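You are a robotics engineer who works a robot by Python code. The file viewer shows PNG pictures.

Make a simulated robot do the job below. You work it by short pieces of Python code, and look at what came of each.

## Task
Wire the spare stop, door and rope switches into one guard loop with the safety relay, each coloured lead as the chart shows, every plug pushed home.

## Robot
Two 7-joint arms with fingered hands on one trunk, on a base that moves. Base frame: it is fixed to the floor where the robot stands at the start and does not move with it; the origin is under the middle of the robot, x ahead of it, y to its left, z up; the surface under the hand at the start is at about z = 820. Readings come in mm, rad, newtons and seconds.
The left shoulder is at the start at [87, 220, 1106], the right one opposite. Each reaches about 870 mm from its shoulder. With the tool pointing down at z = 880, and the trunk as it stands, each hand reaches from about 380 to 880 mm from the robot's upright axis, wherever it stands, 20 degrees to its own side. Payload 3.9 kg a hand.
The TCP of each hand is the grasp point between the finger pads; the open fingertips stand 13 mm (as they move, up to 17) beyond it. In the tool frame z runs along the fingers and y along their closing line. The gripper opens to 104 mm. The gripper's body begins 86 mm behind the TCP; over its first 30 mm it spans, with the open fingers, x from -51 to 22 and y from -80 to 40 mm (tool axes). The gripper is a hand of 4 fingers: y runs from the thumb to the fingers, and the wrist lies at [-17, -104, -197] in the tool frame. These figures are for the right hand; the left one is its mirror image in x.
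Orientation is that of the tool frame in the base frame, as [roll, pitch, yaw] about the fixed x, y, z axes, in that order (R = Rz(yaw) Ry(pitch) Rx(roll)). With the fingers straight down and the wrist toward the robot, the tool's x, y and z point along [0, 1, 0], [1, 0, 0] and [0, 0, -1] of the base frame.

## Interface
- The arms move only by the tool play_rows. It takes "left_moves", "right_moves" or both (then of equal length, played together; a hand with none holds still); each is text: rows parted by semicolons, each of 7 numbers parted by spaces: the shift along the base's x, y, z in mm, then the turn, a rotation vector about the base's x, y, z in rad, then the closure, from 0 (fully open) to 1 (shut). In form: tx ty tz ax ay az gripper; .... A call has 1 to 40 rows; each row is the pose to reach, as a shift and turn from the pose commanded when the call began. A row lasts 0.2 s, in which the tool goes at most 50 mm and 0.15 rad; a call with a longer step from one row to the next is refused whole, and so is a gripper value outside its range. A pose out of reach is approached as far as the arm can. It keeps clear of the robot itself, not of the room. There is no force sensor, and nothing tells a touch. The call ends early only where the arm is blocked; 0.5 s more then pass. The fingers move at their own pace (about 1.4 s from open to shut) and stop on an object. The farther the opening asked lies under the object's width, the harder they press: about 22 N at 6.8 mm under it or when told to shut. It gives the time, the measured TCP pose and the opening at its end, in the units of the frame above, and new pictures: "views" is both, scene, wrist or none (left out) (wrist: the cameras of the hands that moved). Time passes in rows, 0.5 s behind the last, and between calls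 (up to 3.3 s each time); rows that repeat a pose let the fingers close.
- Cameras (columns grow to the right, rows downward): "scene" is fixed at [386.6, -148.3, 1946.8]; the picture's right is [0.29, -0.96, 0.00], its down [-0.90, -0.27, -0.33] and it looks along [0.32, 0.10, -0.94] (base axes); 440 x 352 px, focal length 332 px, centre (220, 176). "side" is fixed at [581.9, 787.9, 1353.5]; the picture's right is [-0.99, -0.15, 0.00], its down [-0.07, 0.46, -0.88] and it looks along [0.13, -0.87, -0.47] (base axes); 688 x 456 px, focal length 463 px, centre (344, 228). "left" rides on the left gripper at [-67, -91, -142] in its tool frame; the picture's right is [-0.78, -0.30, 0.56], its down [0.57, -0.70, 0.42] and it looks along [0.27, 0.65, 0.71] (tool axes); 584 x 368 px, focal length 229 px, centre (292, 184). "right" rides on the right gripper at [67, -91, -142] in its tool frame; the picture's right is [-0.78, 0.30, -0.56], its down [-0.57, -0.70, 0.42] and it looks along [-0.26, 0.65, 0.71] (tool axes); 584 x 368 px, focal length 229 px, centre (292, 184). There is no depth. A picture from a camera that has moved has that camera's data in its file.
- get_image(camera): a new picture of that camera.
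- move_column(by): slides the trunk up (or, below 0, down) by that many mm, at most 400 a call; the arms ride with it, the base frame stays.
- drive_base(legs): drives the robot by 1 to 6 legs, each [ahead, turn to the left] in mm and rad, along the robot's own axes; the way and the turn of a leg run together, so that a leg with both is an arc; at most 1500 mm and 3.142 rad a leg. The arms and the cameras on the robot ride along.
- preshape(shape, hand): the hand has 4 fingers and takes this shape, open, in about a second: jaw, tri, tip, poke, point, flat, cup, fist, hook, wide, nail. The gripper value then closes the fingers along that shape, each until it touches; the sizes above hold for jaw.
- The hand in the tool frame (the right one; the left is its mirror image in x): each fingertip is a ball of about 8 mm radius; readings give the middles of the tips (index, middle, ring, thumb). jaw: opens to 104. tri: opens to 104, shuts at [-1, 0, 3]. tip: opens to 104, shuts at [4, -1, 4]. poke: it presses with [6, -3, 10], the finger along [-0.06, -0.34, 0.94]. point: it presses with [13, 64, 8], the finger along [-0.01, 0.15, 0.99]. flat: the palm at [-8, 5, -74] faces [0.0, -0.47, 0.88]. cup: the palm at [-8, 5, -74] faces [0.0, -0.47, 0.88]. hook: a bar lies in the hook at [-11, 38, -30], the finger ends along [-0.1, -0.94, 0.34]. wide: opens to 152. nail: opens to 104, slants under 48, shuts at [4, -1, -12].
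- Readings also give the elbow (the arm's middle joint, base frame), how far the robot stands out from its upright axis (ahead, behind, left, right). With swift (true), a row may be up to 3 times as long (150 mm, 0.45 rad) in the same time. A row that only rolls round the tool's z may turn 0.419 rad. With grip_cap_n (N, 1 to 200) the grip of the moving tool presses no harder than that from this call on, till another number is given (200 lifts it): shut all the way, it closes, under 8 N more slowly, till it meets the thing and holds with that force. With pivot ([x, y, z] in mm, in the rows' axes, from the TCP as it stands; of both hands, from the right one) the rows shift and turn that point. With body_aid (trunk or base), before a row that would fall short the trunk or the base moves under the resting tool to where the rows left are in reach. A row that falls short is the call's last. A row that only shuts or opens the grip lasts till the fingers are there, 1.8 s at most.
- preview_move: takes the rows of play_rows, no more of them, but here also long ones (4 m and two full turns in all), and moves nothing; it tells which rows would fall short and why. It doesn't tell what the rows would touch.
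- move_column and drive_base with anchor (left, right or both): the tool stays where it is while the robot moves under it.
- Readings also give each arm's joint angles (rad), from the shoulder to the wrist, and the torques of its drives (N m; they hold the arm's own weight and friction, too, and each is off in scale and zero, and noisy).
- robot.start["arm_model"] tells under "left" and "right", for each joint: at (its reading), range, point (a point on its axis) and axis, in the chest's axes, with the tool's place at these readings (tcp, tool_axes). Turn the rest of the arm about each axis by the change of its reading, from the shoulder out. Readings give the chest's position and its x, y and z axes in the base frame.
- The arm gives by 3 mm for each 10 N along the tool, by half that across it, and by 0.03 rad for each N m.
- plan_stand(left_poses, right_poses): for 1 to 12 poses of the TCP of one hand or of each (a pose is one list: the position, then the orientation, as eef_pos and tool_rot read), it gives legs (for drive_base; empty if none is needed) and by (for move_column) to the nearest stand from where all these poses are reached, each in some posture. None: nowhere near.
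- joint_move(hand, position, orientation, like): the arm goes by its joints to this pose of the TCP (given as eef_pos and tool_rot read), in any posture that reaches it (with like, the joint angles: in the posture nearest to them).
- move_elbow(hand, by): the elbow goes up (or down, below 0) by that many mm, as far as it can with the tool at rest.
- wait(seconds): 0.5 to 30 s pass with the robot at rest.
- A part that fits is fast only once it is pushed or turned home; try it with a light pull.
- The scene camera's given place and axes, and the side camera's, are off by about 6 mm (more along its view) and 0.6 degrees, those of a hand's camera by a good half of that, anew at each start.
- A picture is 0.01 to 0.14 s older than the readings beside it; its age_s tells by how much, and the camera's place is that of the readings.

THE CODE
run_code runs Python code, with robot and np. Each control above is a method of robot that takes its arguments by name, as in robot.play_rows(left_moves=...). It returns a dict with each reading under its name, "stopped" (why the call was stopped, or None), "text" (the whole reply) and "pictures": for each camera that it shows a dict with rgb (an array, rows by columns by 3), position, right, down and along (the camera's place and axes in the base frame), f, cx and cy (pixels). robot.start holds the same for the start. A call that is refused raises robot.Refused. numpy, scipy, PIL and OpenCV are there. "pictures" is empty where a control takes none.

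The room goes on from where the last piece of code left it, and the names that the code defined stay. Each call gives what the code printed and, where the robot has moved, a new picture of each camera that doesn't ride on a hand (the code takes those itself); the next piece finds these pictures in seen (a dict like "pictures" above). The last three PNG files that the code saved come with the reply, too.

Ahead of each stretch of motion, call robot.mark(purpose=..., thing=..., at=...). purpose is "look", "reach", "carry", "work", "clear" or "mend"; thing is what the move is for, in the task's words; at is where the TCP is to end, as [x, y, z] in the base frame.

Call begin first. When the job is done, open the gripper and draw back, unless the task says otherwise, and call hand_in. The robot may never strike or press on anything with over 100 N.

Request:
begin()

```text
The code runs in /workdir/runs/start0.
clock: 0.0
left_eef_pos: [527.1, 200.3, 1120.5]
left_tool_rot: [-3.14, -0.001, 1.57]
left_finger_gap: 103.5
left_shape: jaw
left_fingertips: [[-12.3, 59.0, 2.9], [11.4, 60.1, 4.6], [34.7, 59.7, 0.5], [0.2, -59.7, 0.8]]
left_joint angles: [0.979, 0.963, -0.232, 2.169, 1.094, -2.011, 0.93]
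left_joint torques: [14.62, 6.06, 5.74, 0.91, -1.07, 0.44, 0.04]
left_elbow: [298.8, 416.1, 1059.1]
right_eef_pos: [537.4, -251.5, 1136.6]
right_tool_rot: [3.141, -0.002, 1.569]
right_finger_gap: 103.5
right_shape: jaw
right_fingertips: [[12.0, 58.8, 2.5], [-10.7, 60.0, 4.2], [-35.3, 59.3, 0.1], [0.0, -59.9, 1.3]]
right_joint angles: [1.196, 1.539, -0.578, 2.124, 1.494, -1.541, 0.906]
right_joint torques: [13.83, 5.39, 6.79, -0.53, -1.2, 0.59, 0.04]
right_elbow: [200.0, -477.5, 1173.7]
trunk travel left (down, up): [-550.0, 390.0]
robot x, y, heading: [1.1, -2.7, 0.002]
stands out: [615.0, 235.0, 495.0, 548.0]
chest position: [1.3, -0.5, 1097.1]
chest axes: [[1.0, 0.0, -0.0002], [0.0, 1.0, 0.0], [0.0002, 0.0, 1.0]]
at 0 s; pictures: scene, side
```

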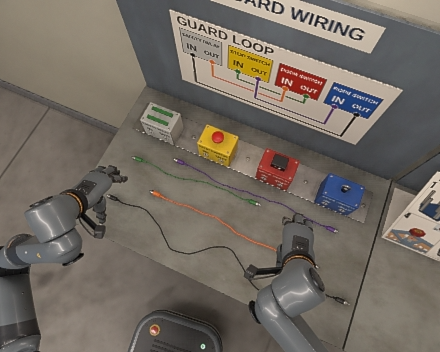

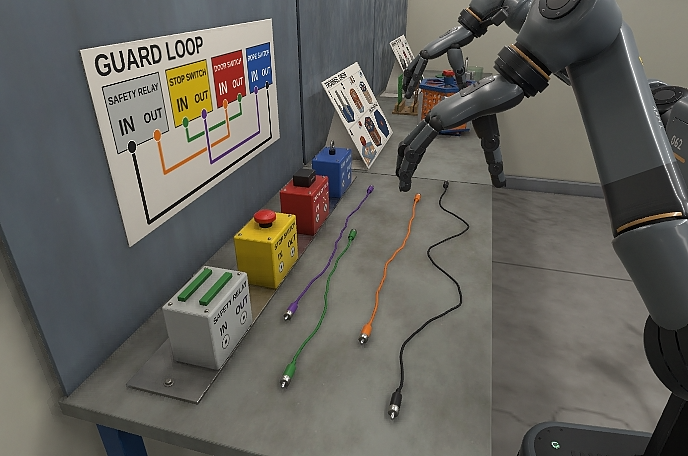

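```python
from PIL import Image
import numpy as np, cv2
print(robot.start.keys())
print(robot.start['arm_model'])
P={}
for c in ['scene','side','left','right']:
    r=robot.get_image(camera=c)
    P[c]=r['pictures'][c]
    print(c,{k:v for k,v in P[c].items() if k!='rgb'})
def sv(p,name,s=2,box=None):
    im=Image.fromarray(p['rgb'] if isinstance(p,dict) else p)
    if box: im=im.crop(box)
    im=im.resize((int(im.width*s),int(im.height*s)),Image.LANCZOS); im.save(name)
sv(P['scene'],'scene.png',3)
sv(P['left'],'left.png',2)
sv(P['right'],'right.png',2)
```

```text
dict_keys(['stopped', 'text', 'clock', 'left_eef_pos', 'left_tool_rot', 'left_finger_gap', 'left_shape', 'left_fingertips', 'left_joint angles', 'left_joint torques', 'left_elbow', 'right_eef_pos', 'right_tool_rot', 'right_finger_gap', 'right_shape', 'right_fingertips', 'right_joint angles', 'right_joint torques', 'right_elbow', 'trunk travel left (down, up)', 'robot x, y, heading', 'stands out', 'chest position', 'chest axes', 'pictures', 'arm_model'])
{'left': {'at': [0.97861, 0.96429, -0.23195, 2.17014, 1.0938, -2.00992, 0.93096], 'range': [[-1.15192, 2.96706], [-0.40143, 2.56563], [-2.56563, 2.56563], [0.03491, 2.51327], [-2.86234, 2.86234], [-2.00713, 2.00713], [-3.00197, 3.00197]], 'point': [[69.8, 153.6, 0.1], [86.9, 220.4, 8.8], [143.5, 282.7, -11.9], [295.5, 416.7, -40.8], [341.9, 348.7, 36.6], [422.4, 217.2, 220.3], [455.4, 217.2, 176.4]], 'axis': [[0.0001, -0.9553, -0.2955], [0.558, -0.2452, 0.7928], [-0.6534, -0.7188, 0.2376], [0.3697, -0.5768, -0.7285], [-0.1768, 0.726, -0.6646], [-0.6407, -0.5975, -0.4822], [-0.6011, -0.0004, 0.7992]], 'slides': [False, False, False, False, False, False, False], 'tcp': [526.6, 200.5, 23.7], 'tool_axes': [[-0.0006, 1.0, 0.0001], [1.0, 0.0006, -0.0009], [-0.0009,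 0.0001, -1.0]]}, 'right': {'at': [1.19538, 1.5399, -0.57788, 2.12337, 1.49383, -1.54113, 0.90513], 'range': [[-1.15192, 2.96706], [-0.40143, 2.56563], [-2.56563, 2.56563], [0.03491, 2.51327], [-2.86234, 2.86234], [-2.00713, 2.00713], [-3.00197, 3.00197]], 'point': [[69.8, -153.5, 0.1], [88.9, -219.2, 12.5], [115.1, -300.6, 26.9], [199.8, -480.4, 75.7], [275.6, -413.1, 125.9], [432.8, -269.2, 235.7], [465.9, -269.2, 191.8]], 'axis': [[-0.0001, -0.9553, 0.2955], [-0.3664, -0.275, -0.8889], [0.3022, -0.9387, 0.1658], [-0.537, -0.024, 0.8433], [0.5117, 0.7854, 0.3482], [0.6274, -0.6185, 0.4731], [0.6018, -0.0004, -0.7986]], 'slides': [False, False, False, False, False, False, False], 'tcp': [537.3, -252.4, 39.1], 'tool_axes': [[0.0011, 1.0, 0.0004], [1.0, -0.0011, 0.0], [0.0, 0.0004, -1.0]]}}
scene {'position': array([ 386.6, -148.3, 1946.8]), 'right': array([ 0.2892, -0.9573,  0.    ]), 'down': array([-0.902 , -0.2725, -0.3347]), 'along': array([ 0.3204,  0.0968, -0.9423]), 'f': 332.1, 'cx': 220.0, 'cy': 176.0, 'age_s': 0.085}
side {'position': array([ 581.9,  787.9, 1353.5]), 'right': array([-0.9884, -0.152 ,  0.    ]), 'down': array([-0.0712,  0.4631, -0.8834]), 'along': array([ 0.1343, -0.8732, -0.4685]), 'f': 463.0, 'cx': 344.0, 'cy': 228.0, 'age_s': 0.098}
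left {'position': array([ 436.4,  133.4, 1262.3]), 'right': array([-0.2977, -0.7753, -0.557 ]), 'down': array([-0.7021,  0.5731, -0.4227]), 'along': array([ 0.647 ,  0.2652, -0.715 ]), 'f': 229.3, 'cx': 292.0, 'cy': 184.0, 'age_s': 0.019}
right {'position': array([ 446.7, -185.2, 1278.5]), 'right': array([ 0.296 , -0.7758,  0.5573]), 'down': array([-0.7016, -0.5726, -0.4243]), 'along': array([ 0.6482, -0.2653, -0.7137]), 'f': 229.3, 'cx': 292.0, 'cy': 184.0, 'age_s': 0.046}
at 0 s; pictures: scene.png, left.png, right.png
```

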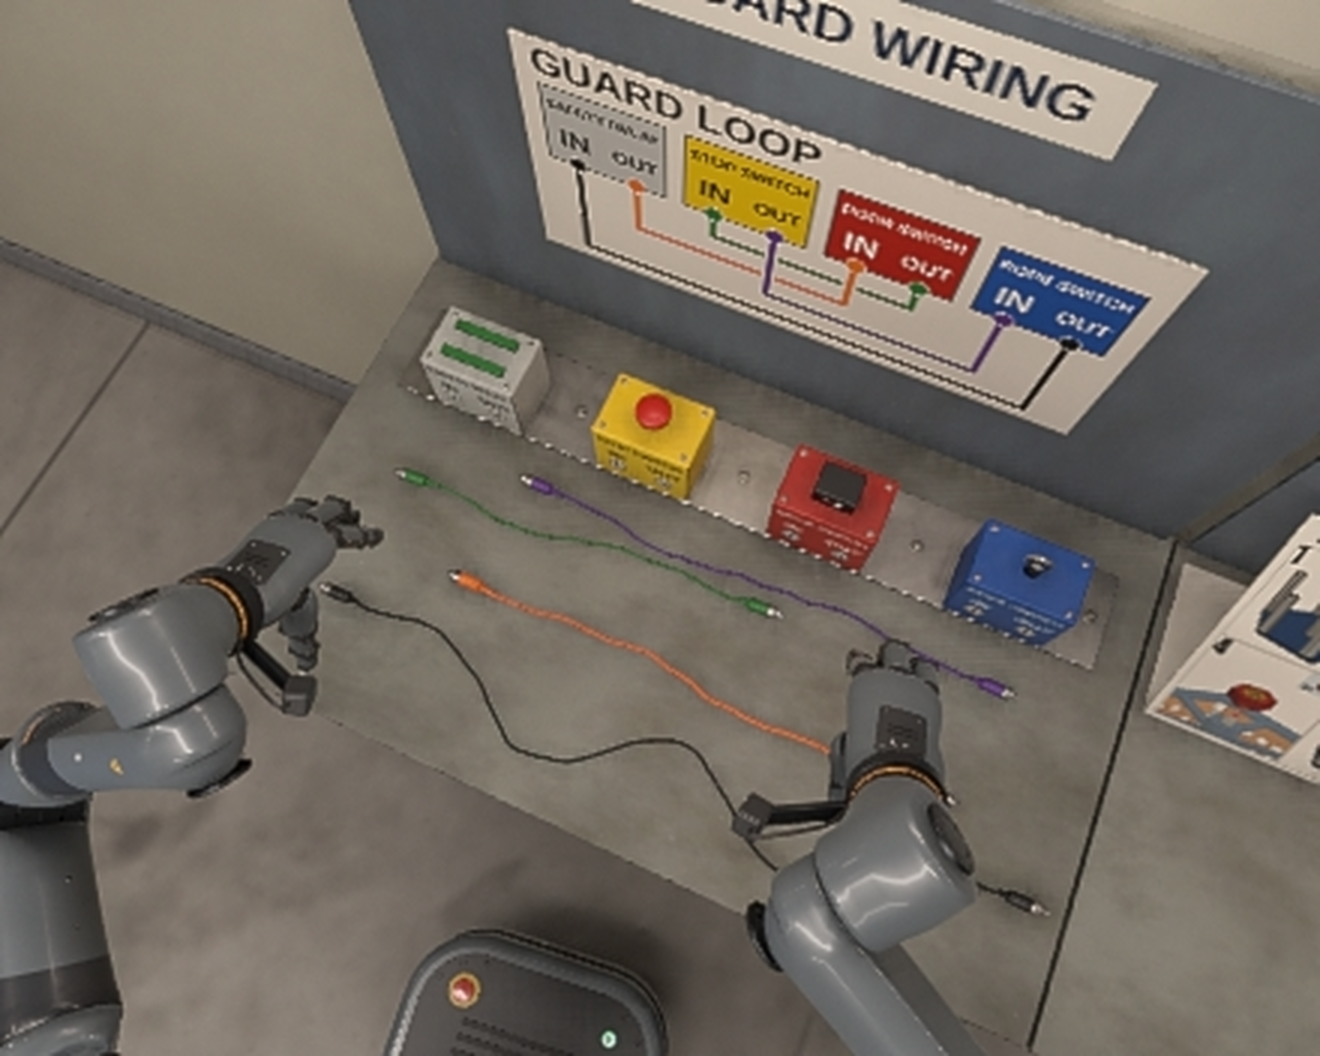

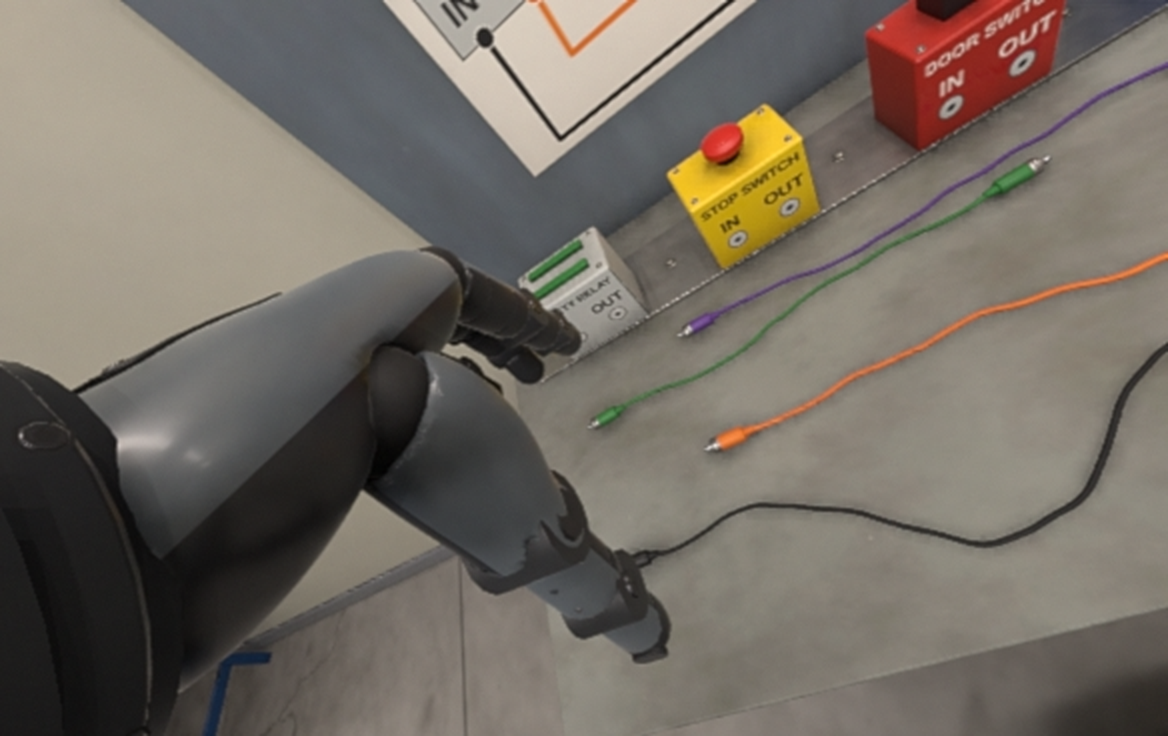

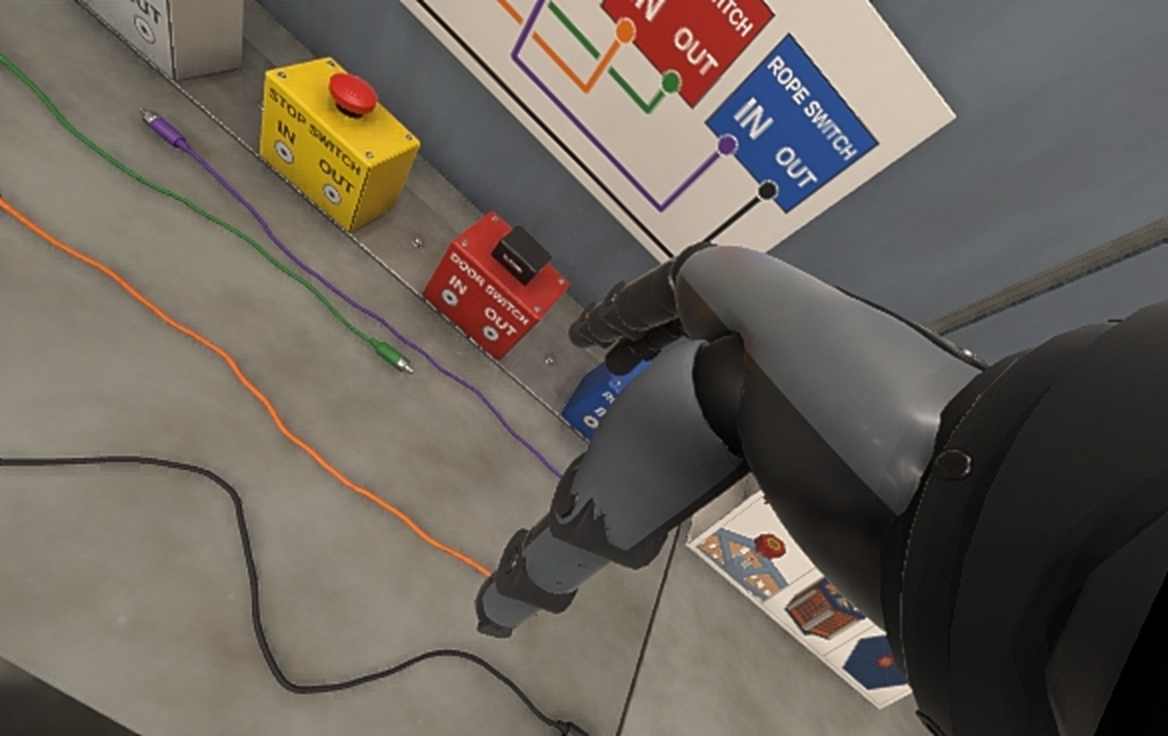

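```python
sv(P['side'],'side1.png',4,(130,130,450,440))
sv(P['side'],'side2.png',4,(70,10,300,260))
sv(P['left'],'left1.png',4,(250,0,584,300))
print(robot.start['text'])
```

```text
clock: 0.0
left_eef_pos: [527.1, 200.3, 1120.5]
left_tool_rot: [-3.14, -0.001, 1.57]
left_finger_gap: 103.5
left_shape: jaw
left_fingertips: [[-12.3, 59.0, 2.9], [11.4, 60.1, 4.6], [34.7, 59.7, 0.5], [0.2, -59.7, 0.8]]
left_joint angles: [0.979, 0.963, -0.232, 2.169, 1.094, -2.011, 0.93]
left_joint torques: [14.62, 6.06, 5.74, 0.91, -1.07, 0.44, 0.04]
left_elbow: [298.8, 416.1, 1059.1]
right_eef_pos: [537.4, -251.5, 1136.6]
right_tool_rot: [3.141, -0.002, 1.569]
right_finger_gap: 103.5
right_shape: jaw
right_fingertips: [[12.0, 58.8, 2.5], [-10.7, 60.0, 4.2], [-35.3, 59.3, 0.1], [0.0, -59.9, 1.3]]
right_joint angles: [1.196, 1.539, -0.578, 2.124, 1.494, -1.541, 0.906]
right_joint torques: [13.83, 5.39, 6.79, -0.53, -1.2, 0.59, 0.04]
right_elbow: [200.0, -477.5, 1173.7]
trunk travel left (down, up): [-550.0, 390.0]
robot x, y, heading: [1.1, -2.7, 0.002]
stands out: [615.0, 235.0, 495.0, 548.0]
chest position: [1.3, -0.5, 1097.1]
chest axes: [[1.0, 0.0, -0.0002], [0.0, 1.0, 0.0], [0.0002, 0.0, 1.0]]
at 0 s; pictures: side1.png, side2.png, left1.png
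```

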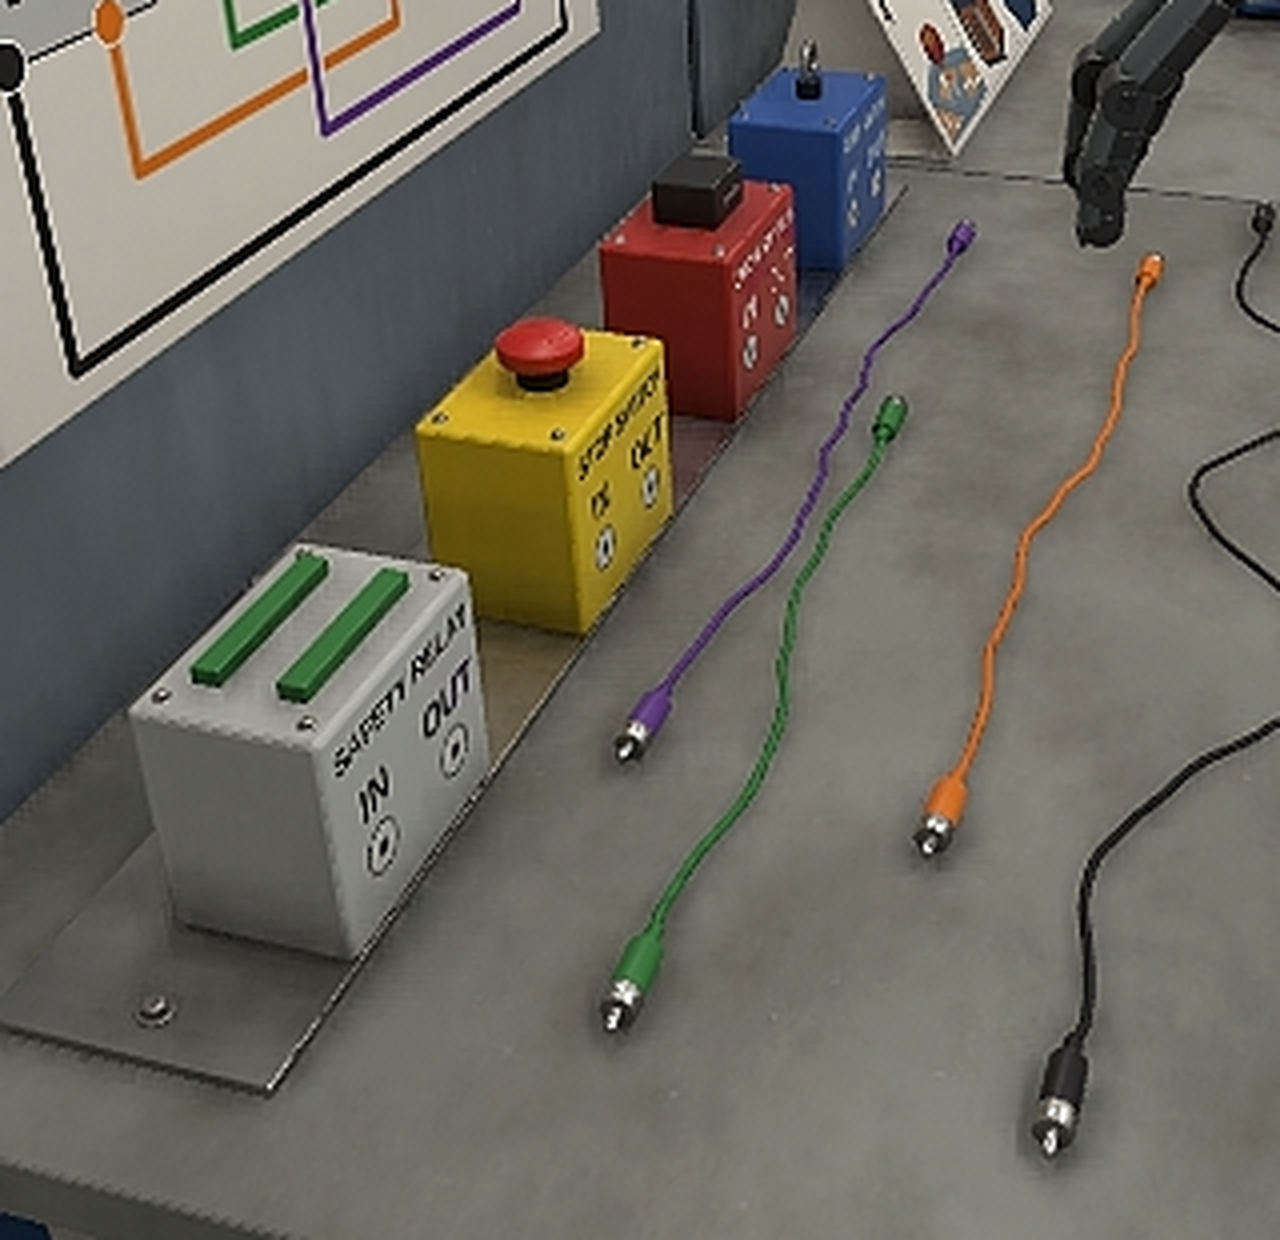

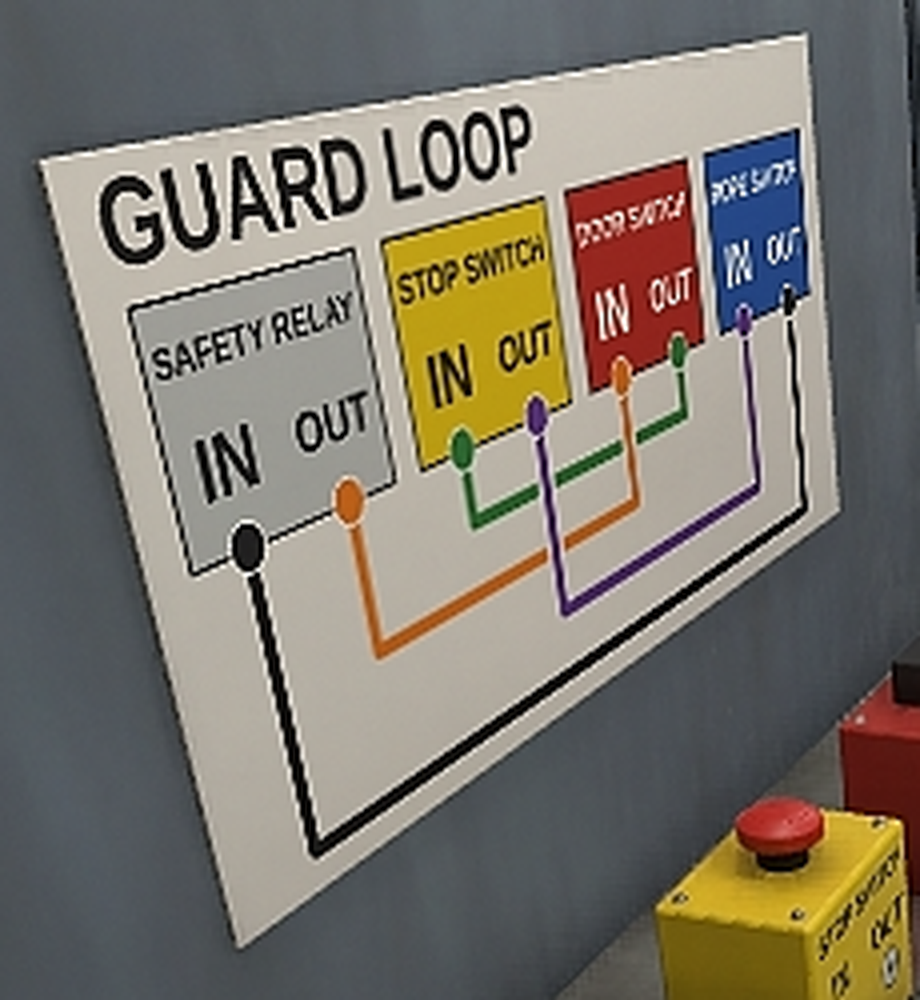

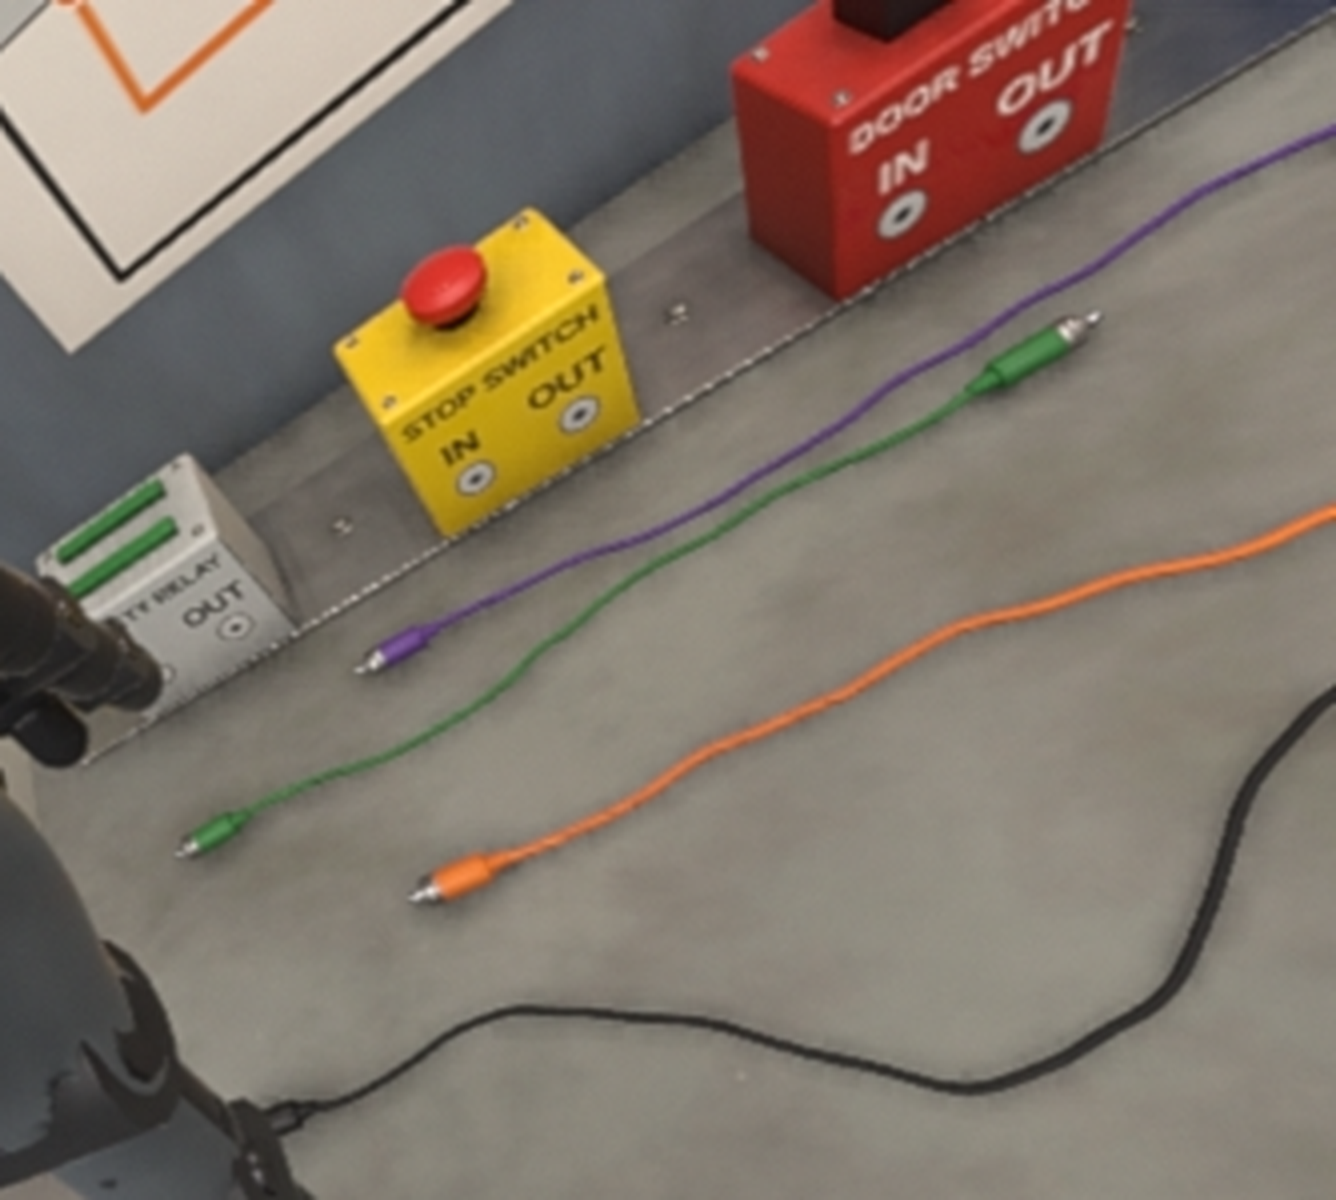

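```python
from PIL import ImageDraw
from scipy.spatial.transform import Rotation as Rot
from scipy.optimize import least_squares
def ray(p,u,v):
    d=p['along']+p['right']*(u-p['cx'])/p['f']+p['down']*(v-p['cy'])/p['f']
    return np.array(p['position'],float),d/np.linalg.norm(d)
def proj(p,X):
    d=np.array(X,float)-p['position']
    z=d@p['along']
    return np.stack([p['cx']+p['f']*(d@p['right'])/z,p['cy']+p['f']*(d@p['down'])/z],-1)
def onz(p,u,v,z):
    o,d=ray(p,u,v); return o+d*(z-o[2])/d[2]
def tri(obs):
    A=np.zeros((3,3));b=np.zeros(3)
    for p,u,v in obs:
        o,d=ray(p,u,v);M=np.eye(3)-np.outer(d,d);A+=M;b+=M@o
    X=np.linalg.solve(A,b)
    return X,[np.round(proj(p,X)-[u,v],1) for p,u,v in obs]
def crop(p,c,h=20,s=10,marks=None,label=''):
    # coordinates: continuous, pixel i covers [i,i+1)
    x0=int(round(c[0]))-h;y0=int(round(c[1]))-h
    im=Image.fromarray(p['rgb']).crop((x0,y0,x0+2*h,y0+2*h)).resize((2*h*s,2*h*s),Image.BICUBIC)
    d=ImageDraw.Draw(im)
    st=5 if h<=30 else 10
    for x in range(x0,x0+2*h):
        if x%st==0:
            d.line([((x-x0)*s,0),((x-x0)*s,6)],fill='cyan'); d.text(((x-x0)*s+2,6),str(x),fill='cyan')
    for y in range(y0,y0+2*h):
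        if y%st==0:
            d.line([(0,(y-y0)*s),(6,(y-y0)*s)],fill='cyan'); d.text((8,(y-y0)*s-4),str(y),fill='cyan')
    if marks is not None:
        for m in marks:
            a=(m[0]-x0)*s;b=(m[1]-y0)*s
            d.ellipse([a-2,b-2,a+2,b+2],outline='magenta')
    d.text((2*h*s-6*len(label)-4,2*h*s-14),label,fill='yellow')
    return im
def sheet(ims,name,n=4):
    w=max(i.width for i in ims);h=max(i.height for i in ims)
    S=Image.new('RGB',(w*min(n,len(ims)),h*((len(ims)+n-1)//n)))
    for k,i in enumerate(ims): S.paste(i,((k%n)*w,(k//n)*h))
    S.save(name)
L,R_,S,C=P['left'],P['right'],P['side'],P['scene']
print('stopIN',tri([(L,250+476/4,479/4),(R_,284/2,153/2),(S,130+605/4,130+548/4),(C,618/3,465/3)]))
print('stopOUT',tri([(L,250+579/4,414/4),(R_,332/2,194/2),(S,130+651/4,130+488/4),(C,664/3,481/3)]))
print('doorIN',tri([(L,250+902/4,215/4),(R_,450/2,298/2),(S,130+751/4,130+351/4)]))
print('doorOUT',tri([(L,250+1044/4,127/4),(R_,491/2,334/2),(S,130+782/4,130+310/4)]))
print('relOUT',tri([(L,250+235/4,627/4),(R_,145/2,30/2),(S,130+455/4,130+750/4)]))
print('ropeIN',tri([(R_,591/2,422/2),(S,130+853/4,130+214/4),(C,976/3,614/3)]))
print('green R tip',tri([(L,250+1101/4,316/4),(R_,413/2,372/2),(C,783/3,614/3)]))
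print('purple L tip',tri([(L,250+355/4,671/4),(R_,139/2,109/2),(C,520/3,478/3),(S,130+622/4,130+758/4)]))
print('green L tip',tri([(L,250+176/4,856/4),(C,394/3,472/3),(S,130+610/4,130+1026/4)]))
print('orange L tip',tri([(L,250+410/4,900/4),(C,447/3,572/3),(S,130+927/4,130+853/4)]))
```

```text
stopIN (array([818.61388585,  48.02119711, 860.03398012]), [array([ 2. , -1.7]), array([4.1, 3.4]), array([ 0.9, -0.1]), array([-3.7, -1.3])])
stopOUT (array([812.27747687, -10.94307354, 860.15944293]), [array([ 1.6, -1.8]), array([4.1, 3.2]), array([-0. , -0.1]), array([-3.7, -0.7])])
doorIN (array([ 787.99711913, -161.04665184,  864.85148209]), [array([-1. , -0.7]), array([0.4, 0. ]), array([0.9, 0.7])])
doorOUT (array([ 780.77861247, -220.00855428,  864.18544411]), [array([-1.1, -0.7]), array([ 0.3, -0. ]), array([0.8, 0.7])])
relOUT (array([837.58702305, 213.1506439 , 863.94173693]), [array([-0.3, -0.2]), array([0.1, 0.2]), array([0.2, 0.1])])
ropeIN (array([ 764.9533878 , -393.28351007,  857.00362676]), [array([5. , 3.5]), array([0.3, 0.9]), array([-3.7, -2. ])])
green R tip (array([ 708.68456958, -187.61263133,  820.5614388 ]), [array([-0. , -1.2]), array([4.4, 3.5]), array([-3.6, -0.9])])
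purple L tip (array([780.59017969, 163.31050032, 829.09483522]), [array([ 2.3, -1.3]), array([4.9, 4.1]), array([-4. , -1.5]), array([ 1.1, -1. ])])
green L tip (array([746.41600008, 310.57461483, 823.60531805]), [array([ 4. , -1.7]), array([-2.7, -1.4]), array([0.8, 0.1])])
orange L tip (array([643.27754518, 200.59172656, 822.72410743]), [array([ 4. , -2.1]), array([-2.4, -0.6]), array([-0.5,  0.6])])
at 0 s; pictures: none, as the robot has not moved
```

```python
pts0={'relOUT':[837.6,213.2,863.9],'relIN':[844.5,272.5,863.9],'stopIN':[813,48,864],'stopOUT':[806,-11,864],'doorIN':[788,-161,864.8],'doorOUT':[780.8,-220,864.2],'ropeIN':[760,-393,864],'ropeOUT':[753,-452,864]}
for cam in ['left','right','side']:
    ims=[]
    for k,X in pts0.items():
        uv=proj(P[cam],X)
        if 0<uv[0]<P[cam]['rgb'].shape[1] and 0<uv[1]<P[cam]['rgb'].shape[0]:
            ims.append(crop(P[cam],uv,14,11,marks=[uv],label=k))
    sheet(ims,cam+'.png')
```

```text
at 0 s; pictures: left.png, right.png, side.png
```

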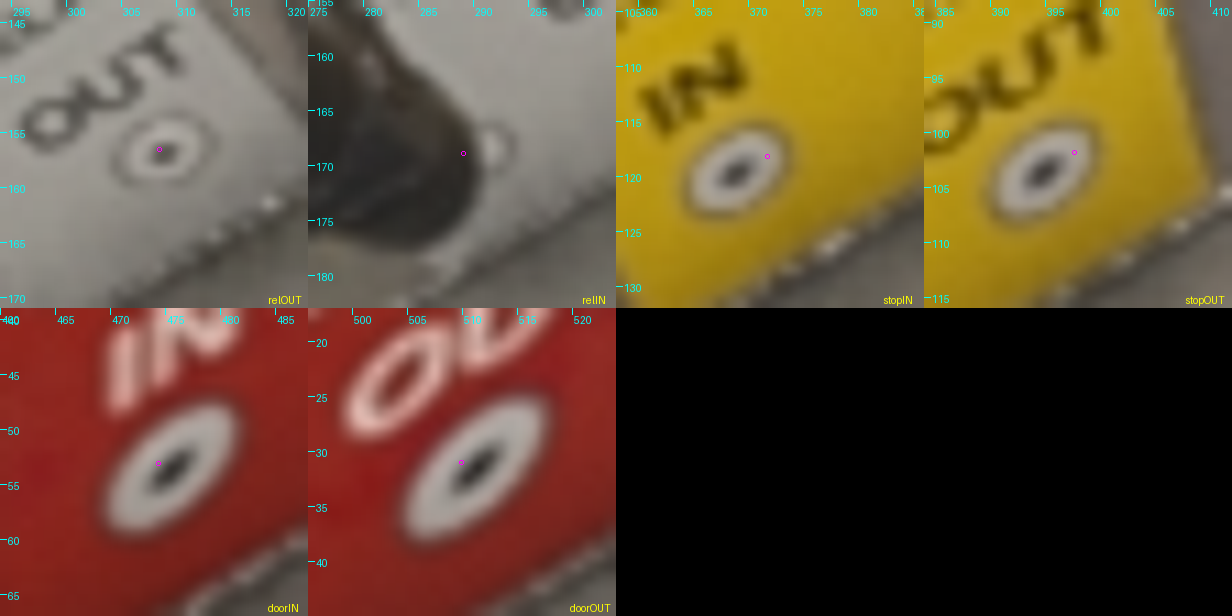

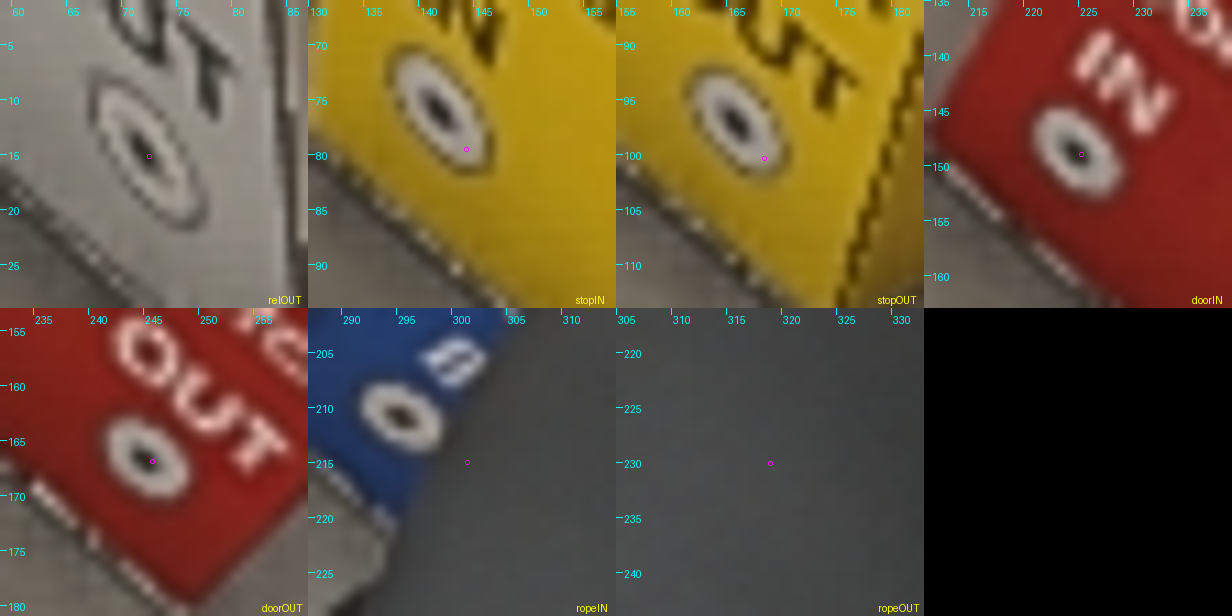

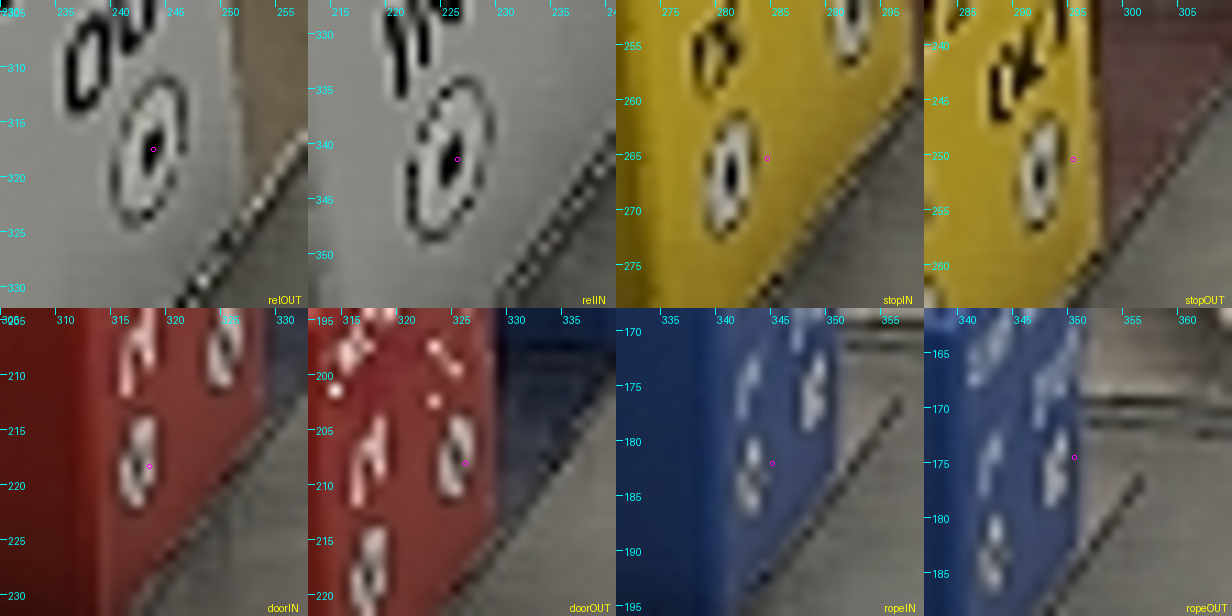

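```python
ims=[crop(L,(510,88),22,9,label='greenR L'),crop(L,(348,163),22,9,label='purpleL L'),crop(L,(303,208),22,9,label='greenL L'),
crop(L,(365,220),22,9,label='orangeL L'),crop(R_,(197,179),22,9,label='greenR R'),crop(R_,(82,64),22,9,label='purpleL R'),
crop(S,(288,377),22,9,label='greenL S'),crop(S,(395,404),22,9,label='blackL S'),crop(S,(366,333),22,9,label='orangeL S')]
sheet(ims,'a.png',3)
ims=[crop(C,(137,159),14,14,label='greenL'),crop(C,(179,161),14,14,label='purpleL'),crop(C,(155,193),14,14,label='orangeL'),crop(C,(112,197),14,14,label='blackL'),
crop(C,(255,202),14,14,label='greenR'),crop(C,(331,229),14,14,label='purpleR'),crop(C,(312,264),14,14,label='orangeR'),crop(C,(342,301),14,14,label='blackR'),crop(S,(290,311),14,14,label='purpleL S')]
sheet(ims,'b.png',3)
sv(C,'c.png',5,(125,90,385,240))
```

```text
at 0 s; pictures: a.png, b.png, c.png
```

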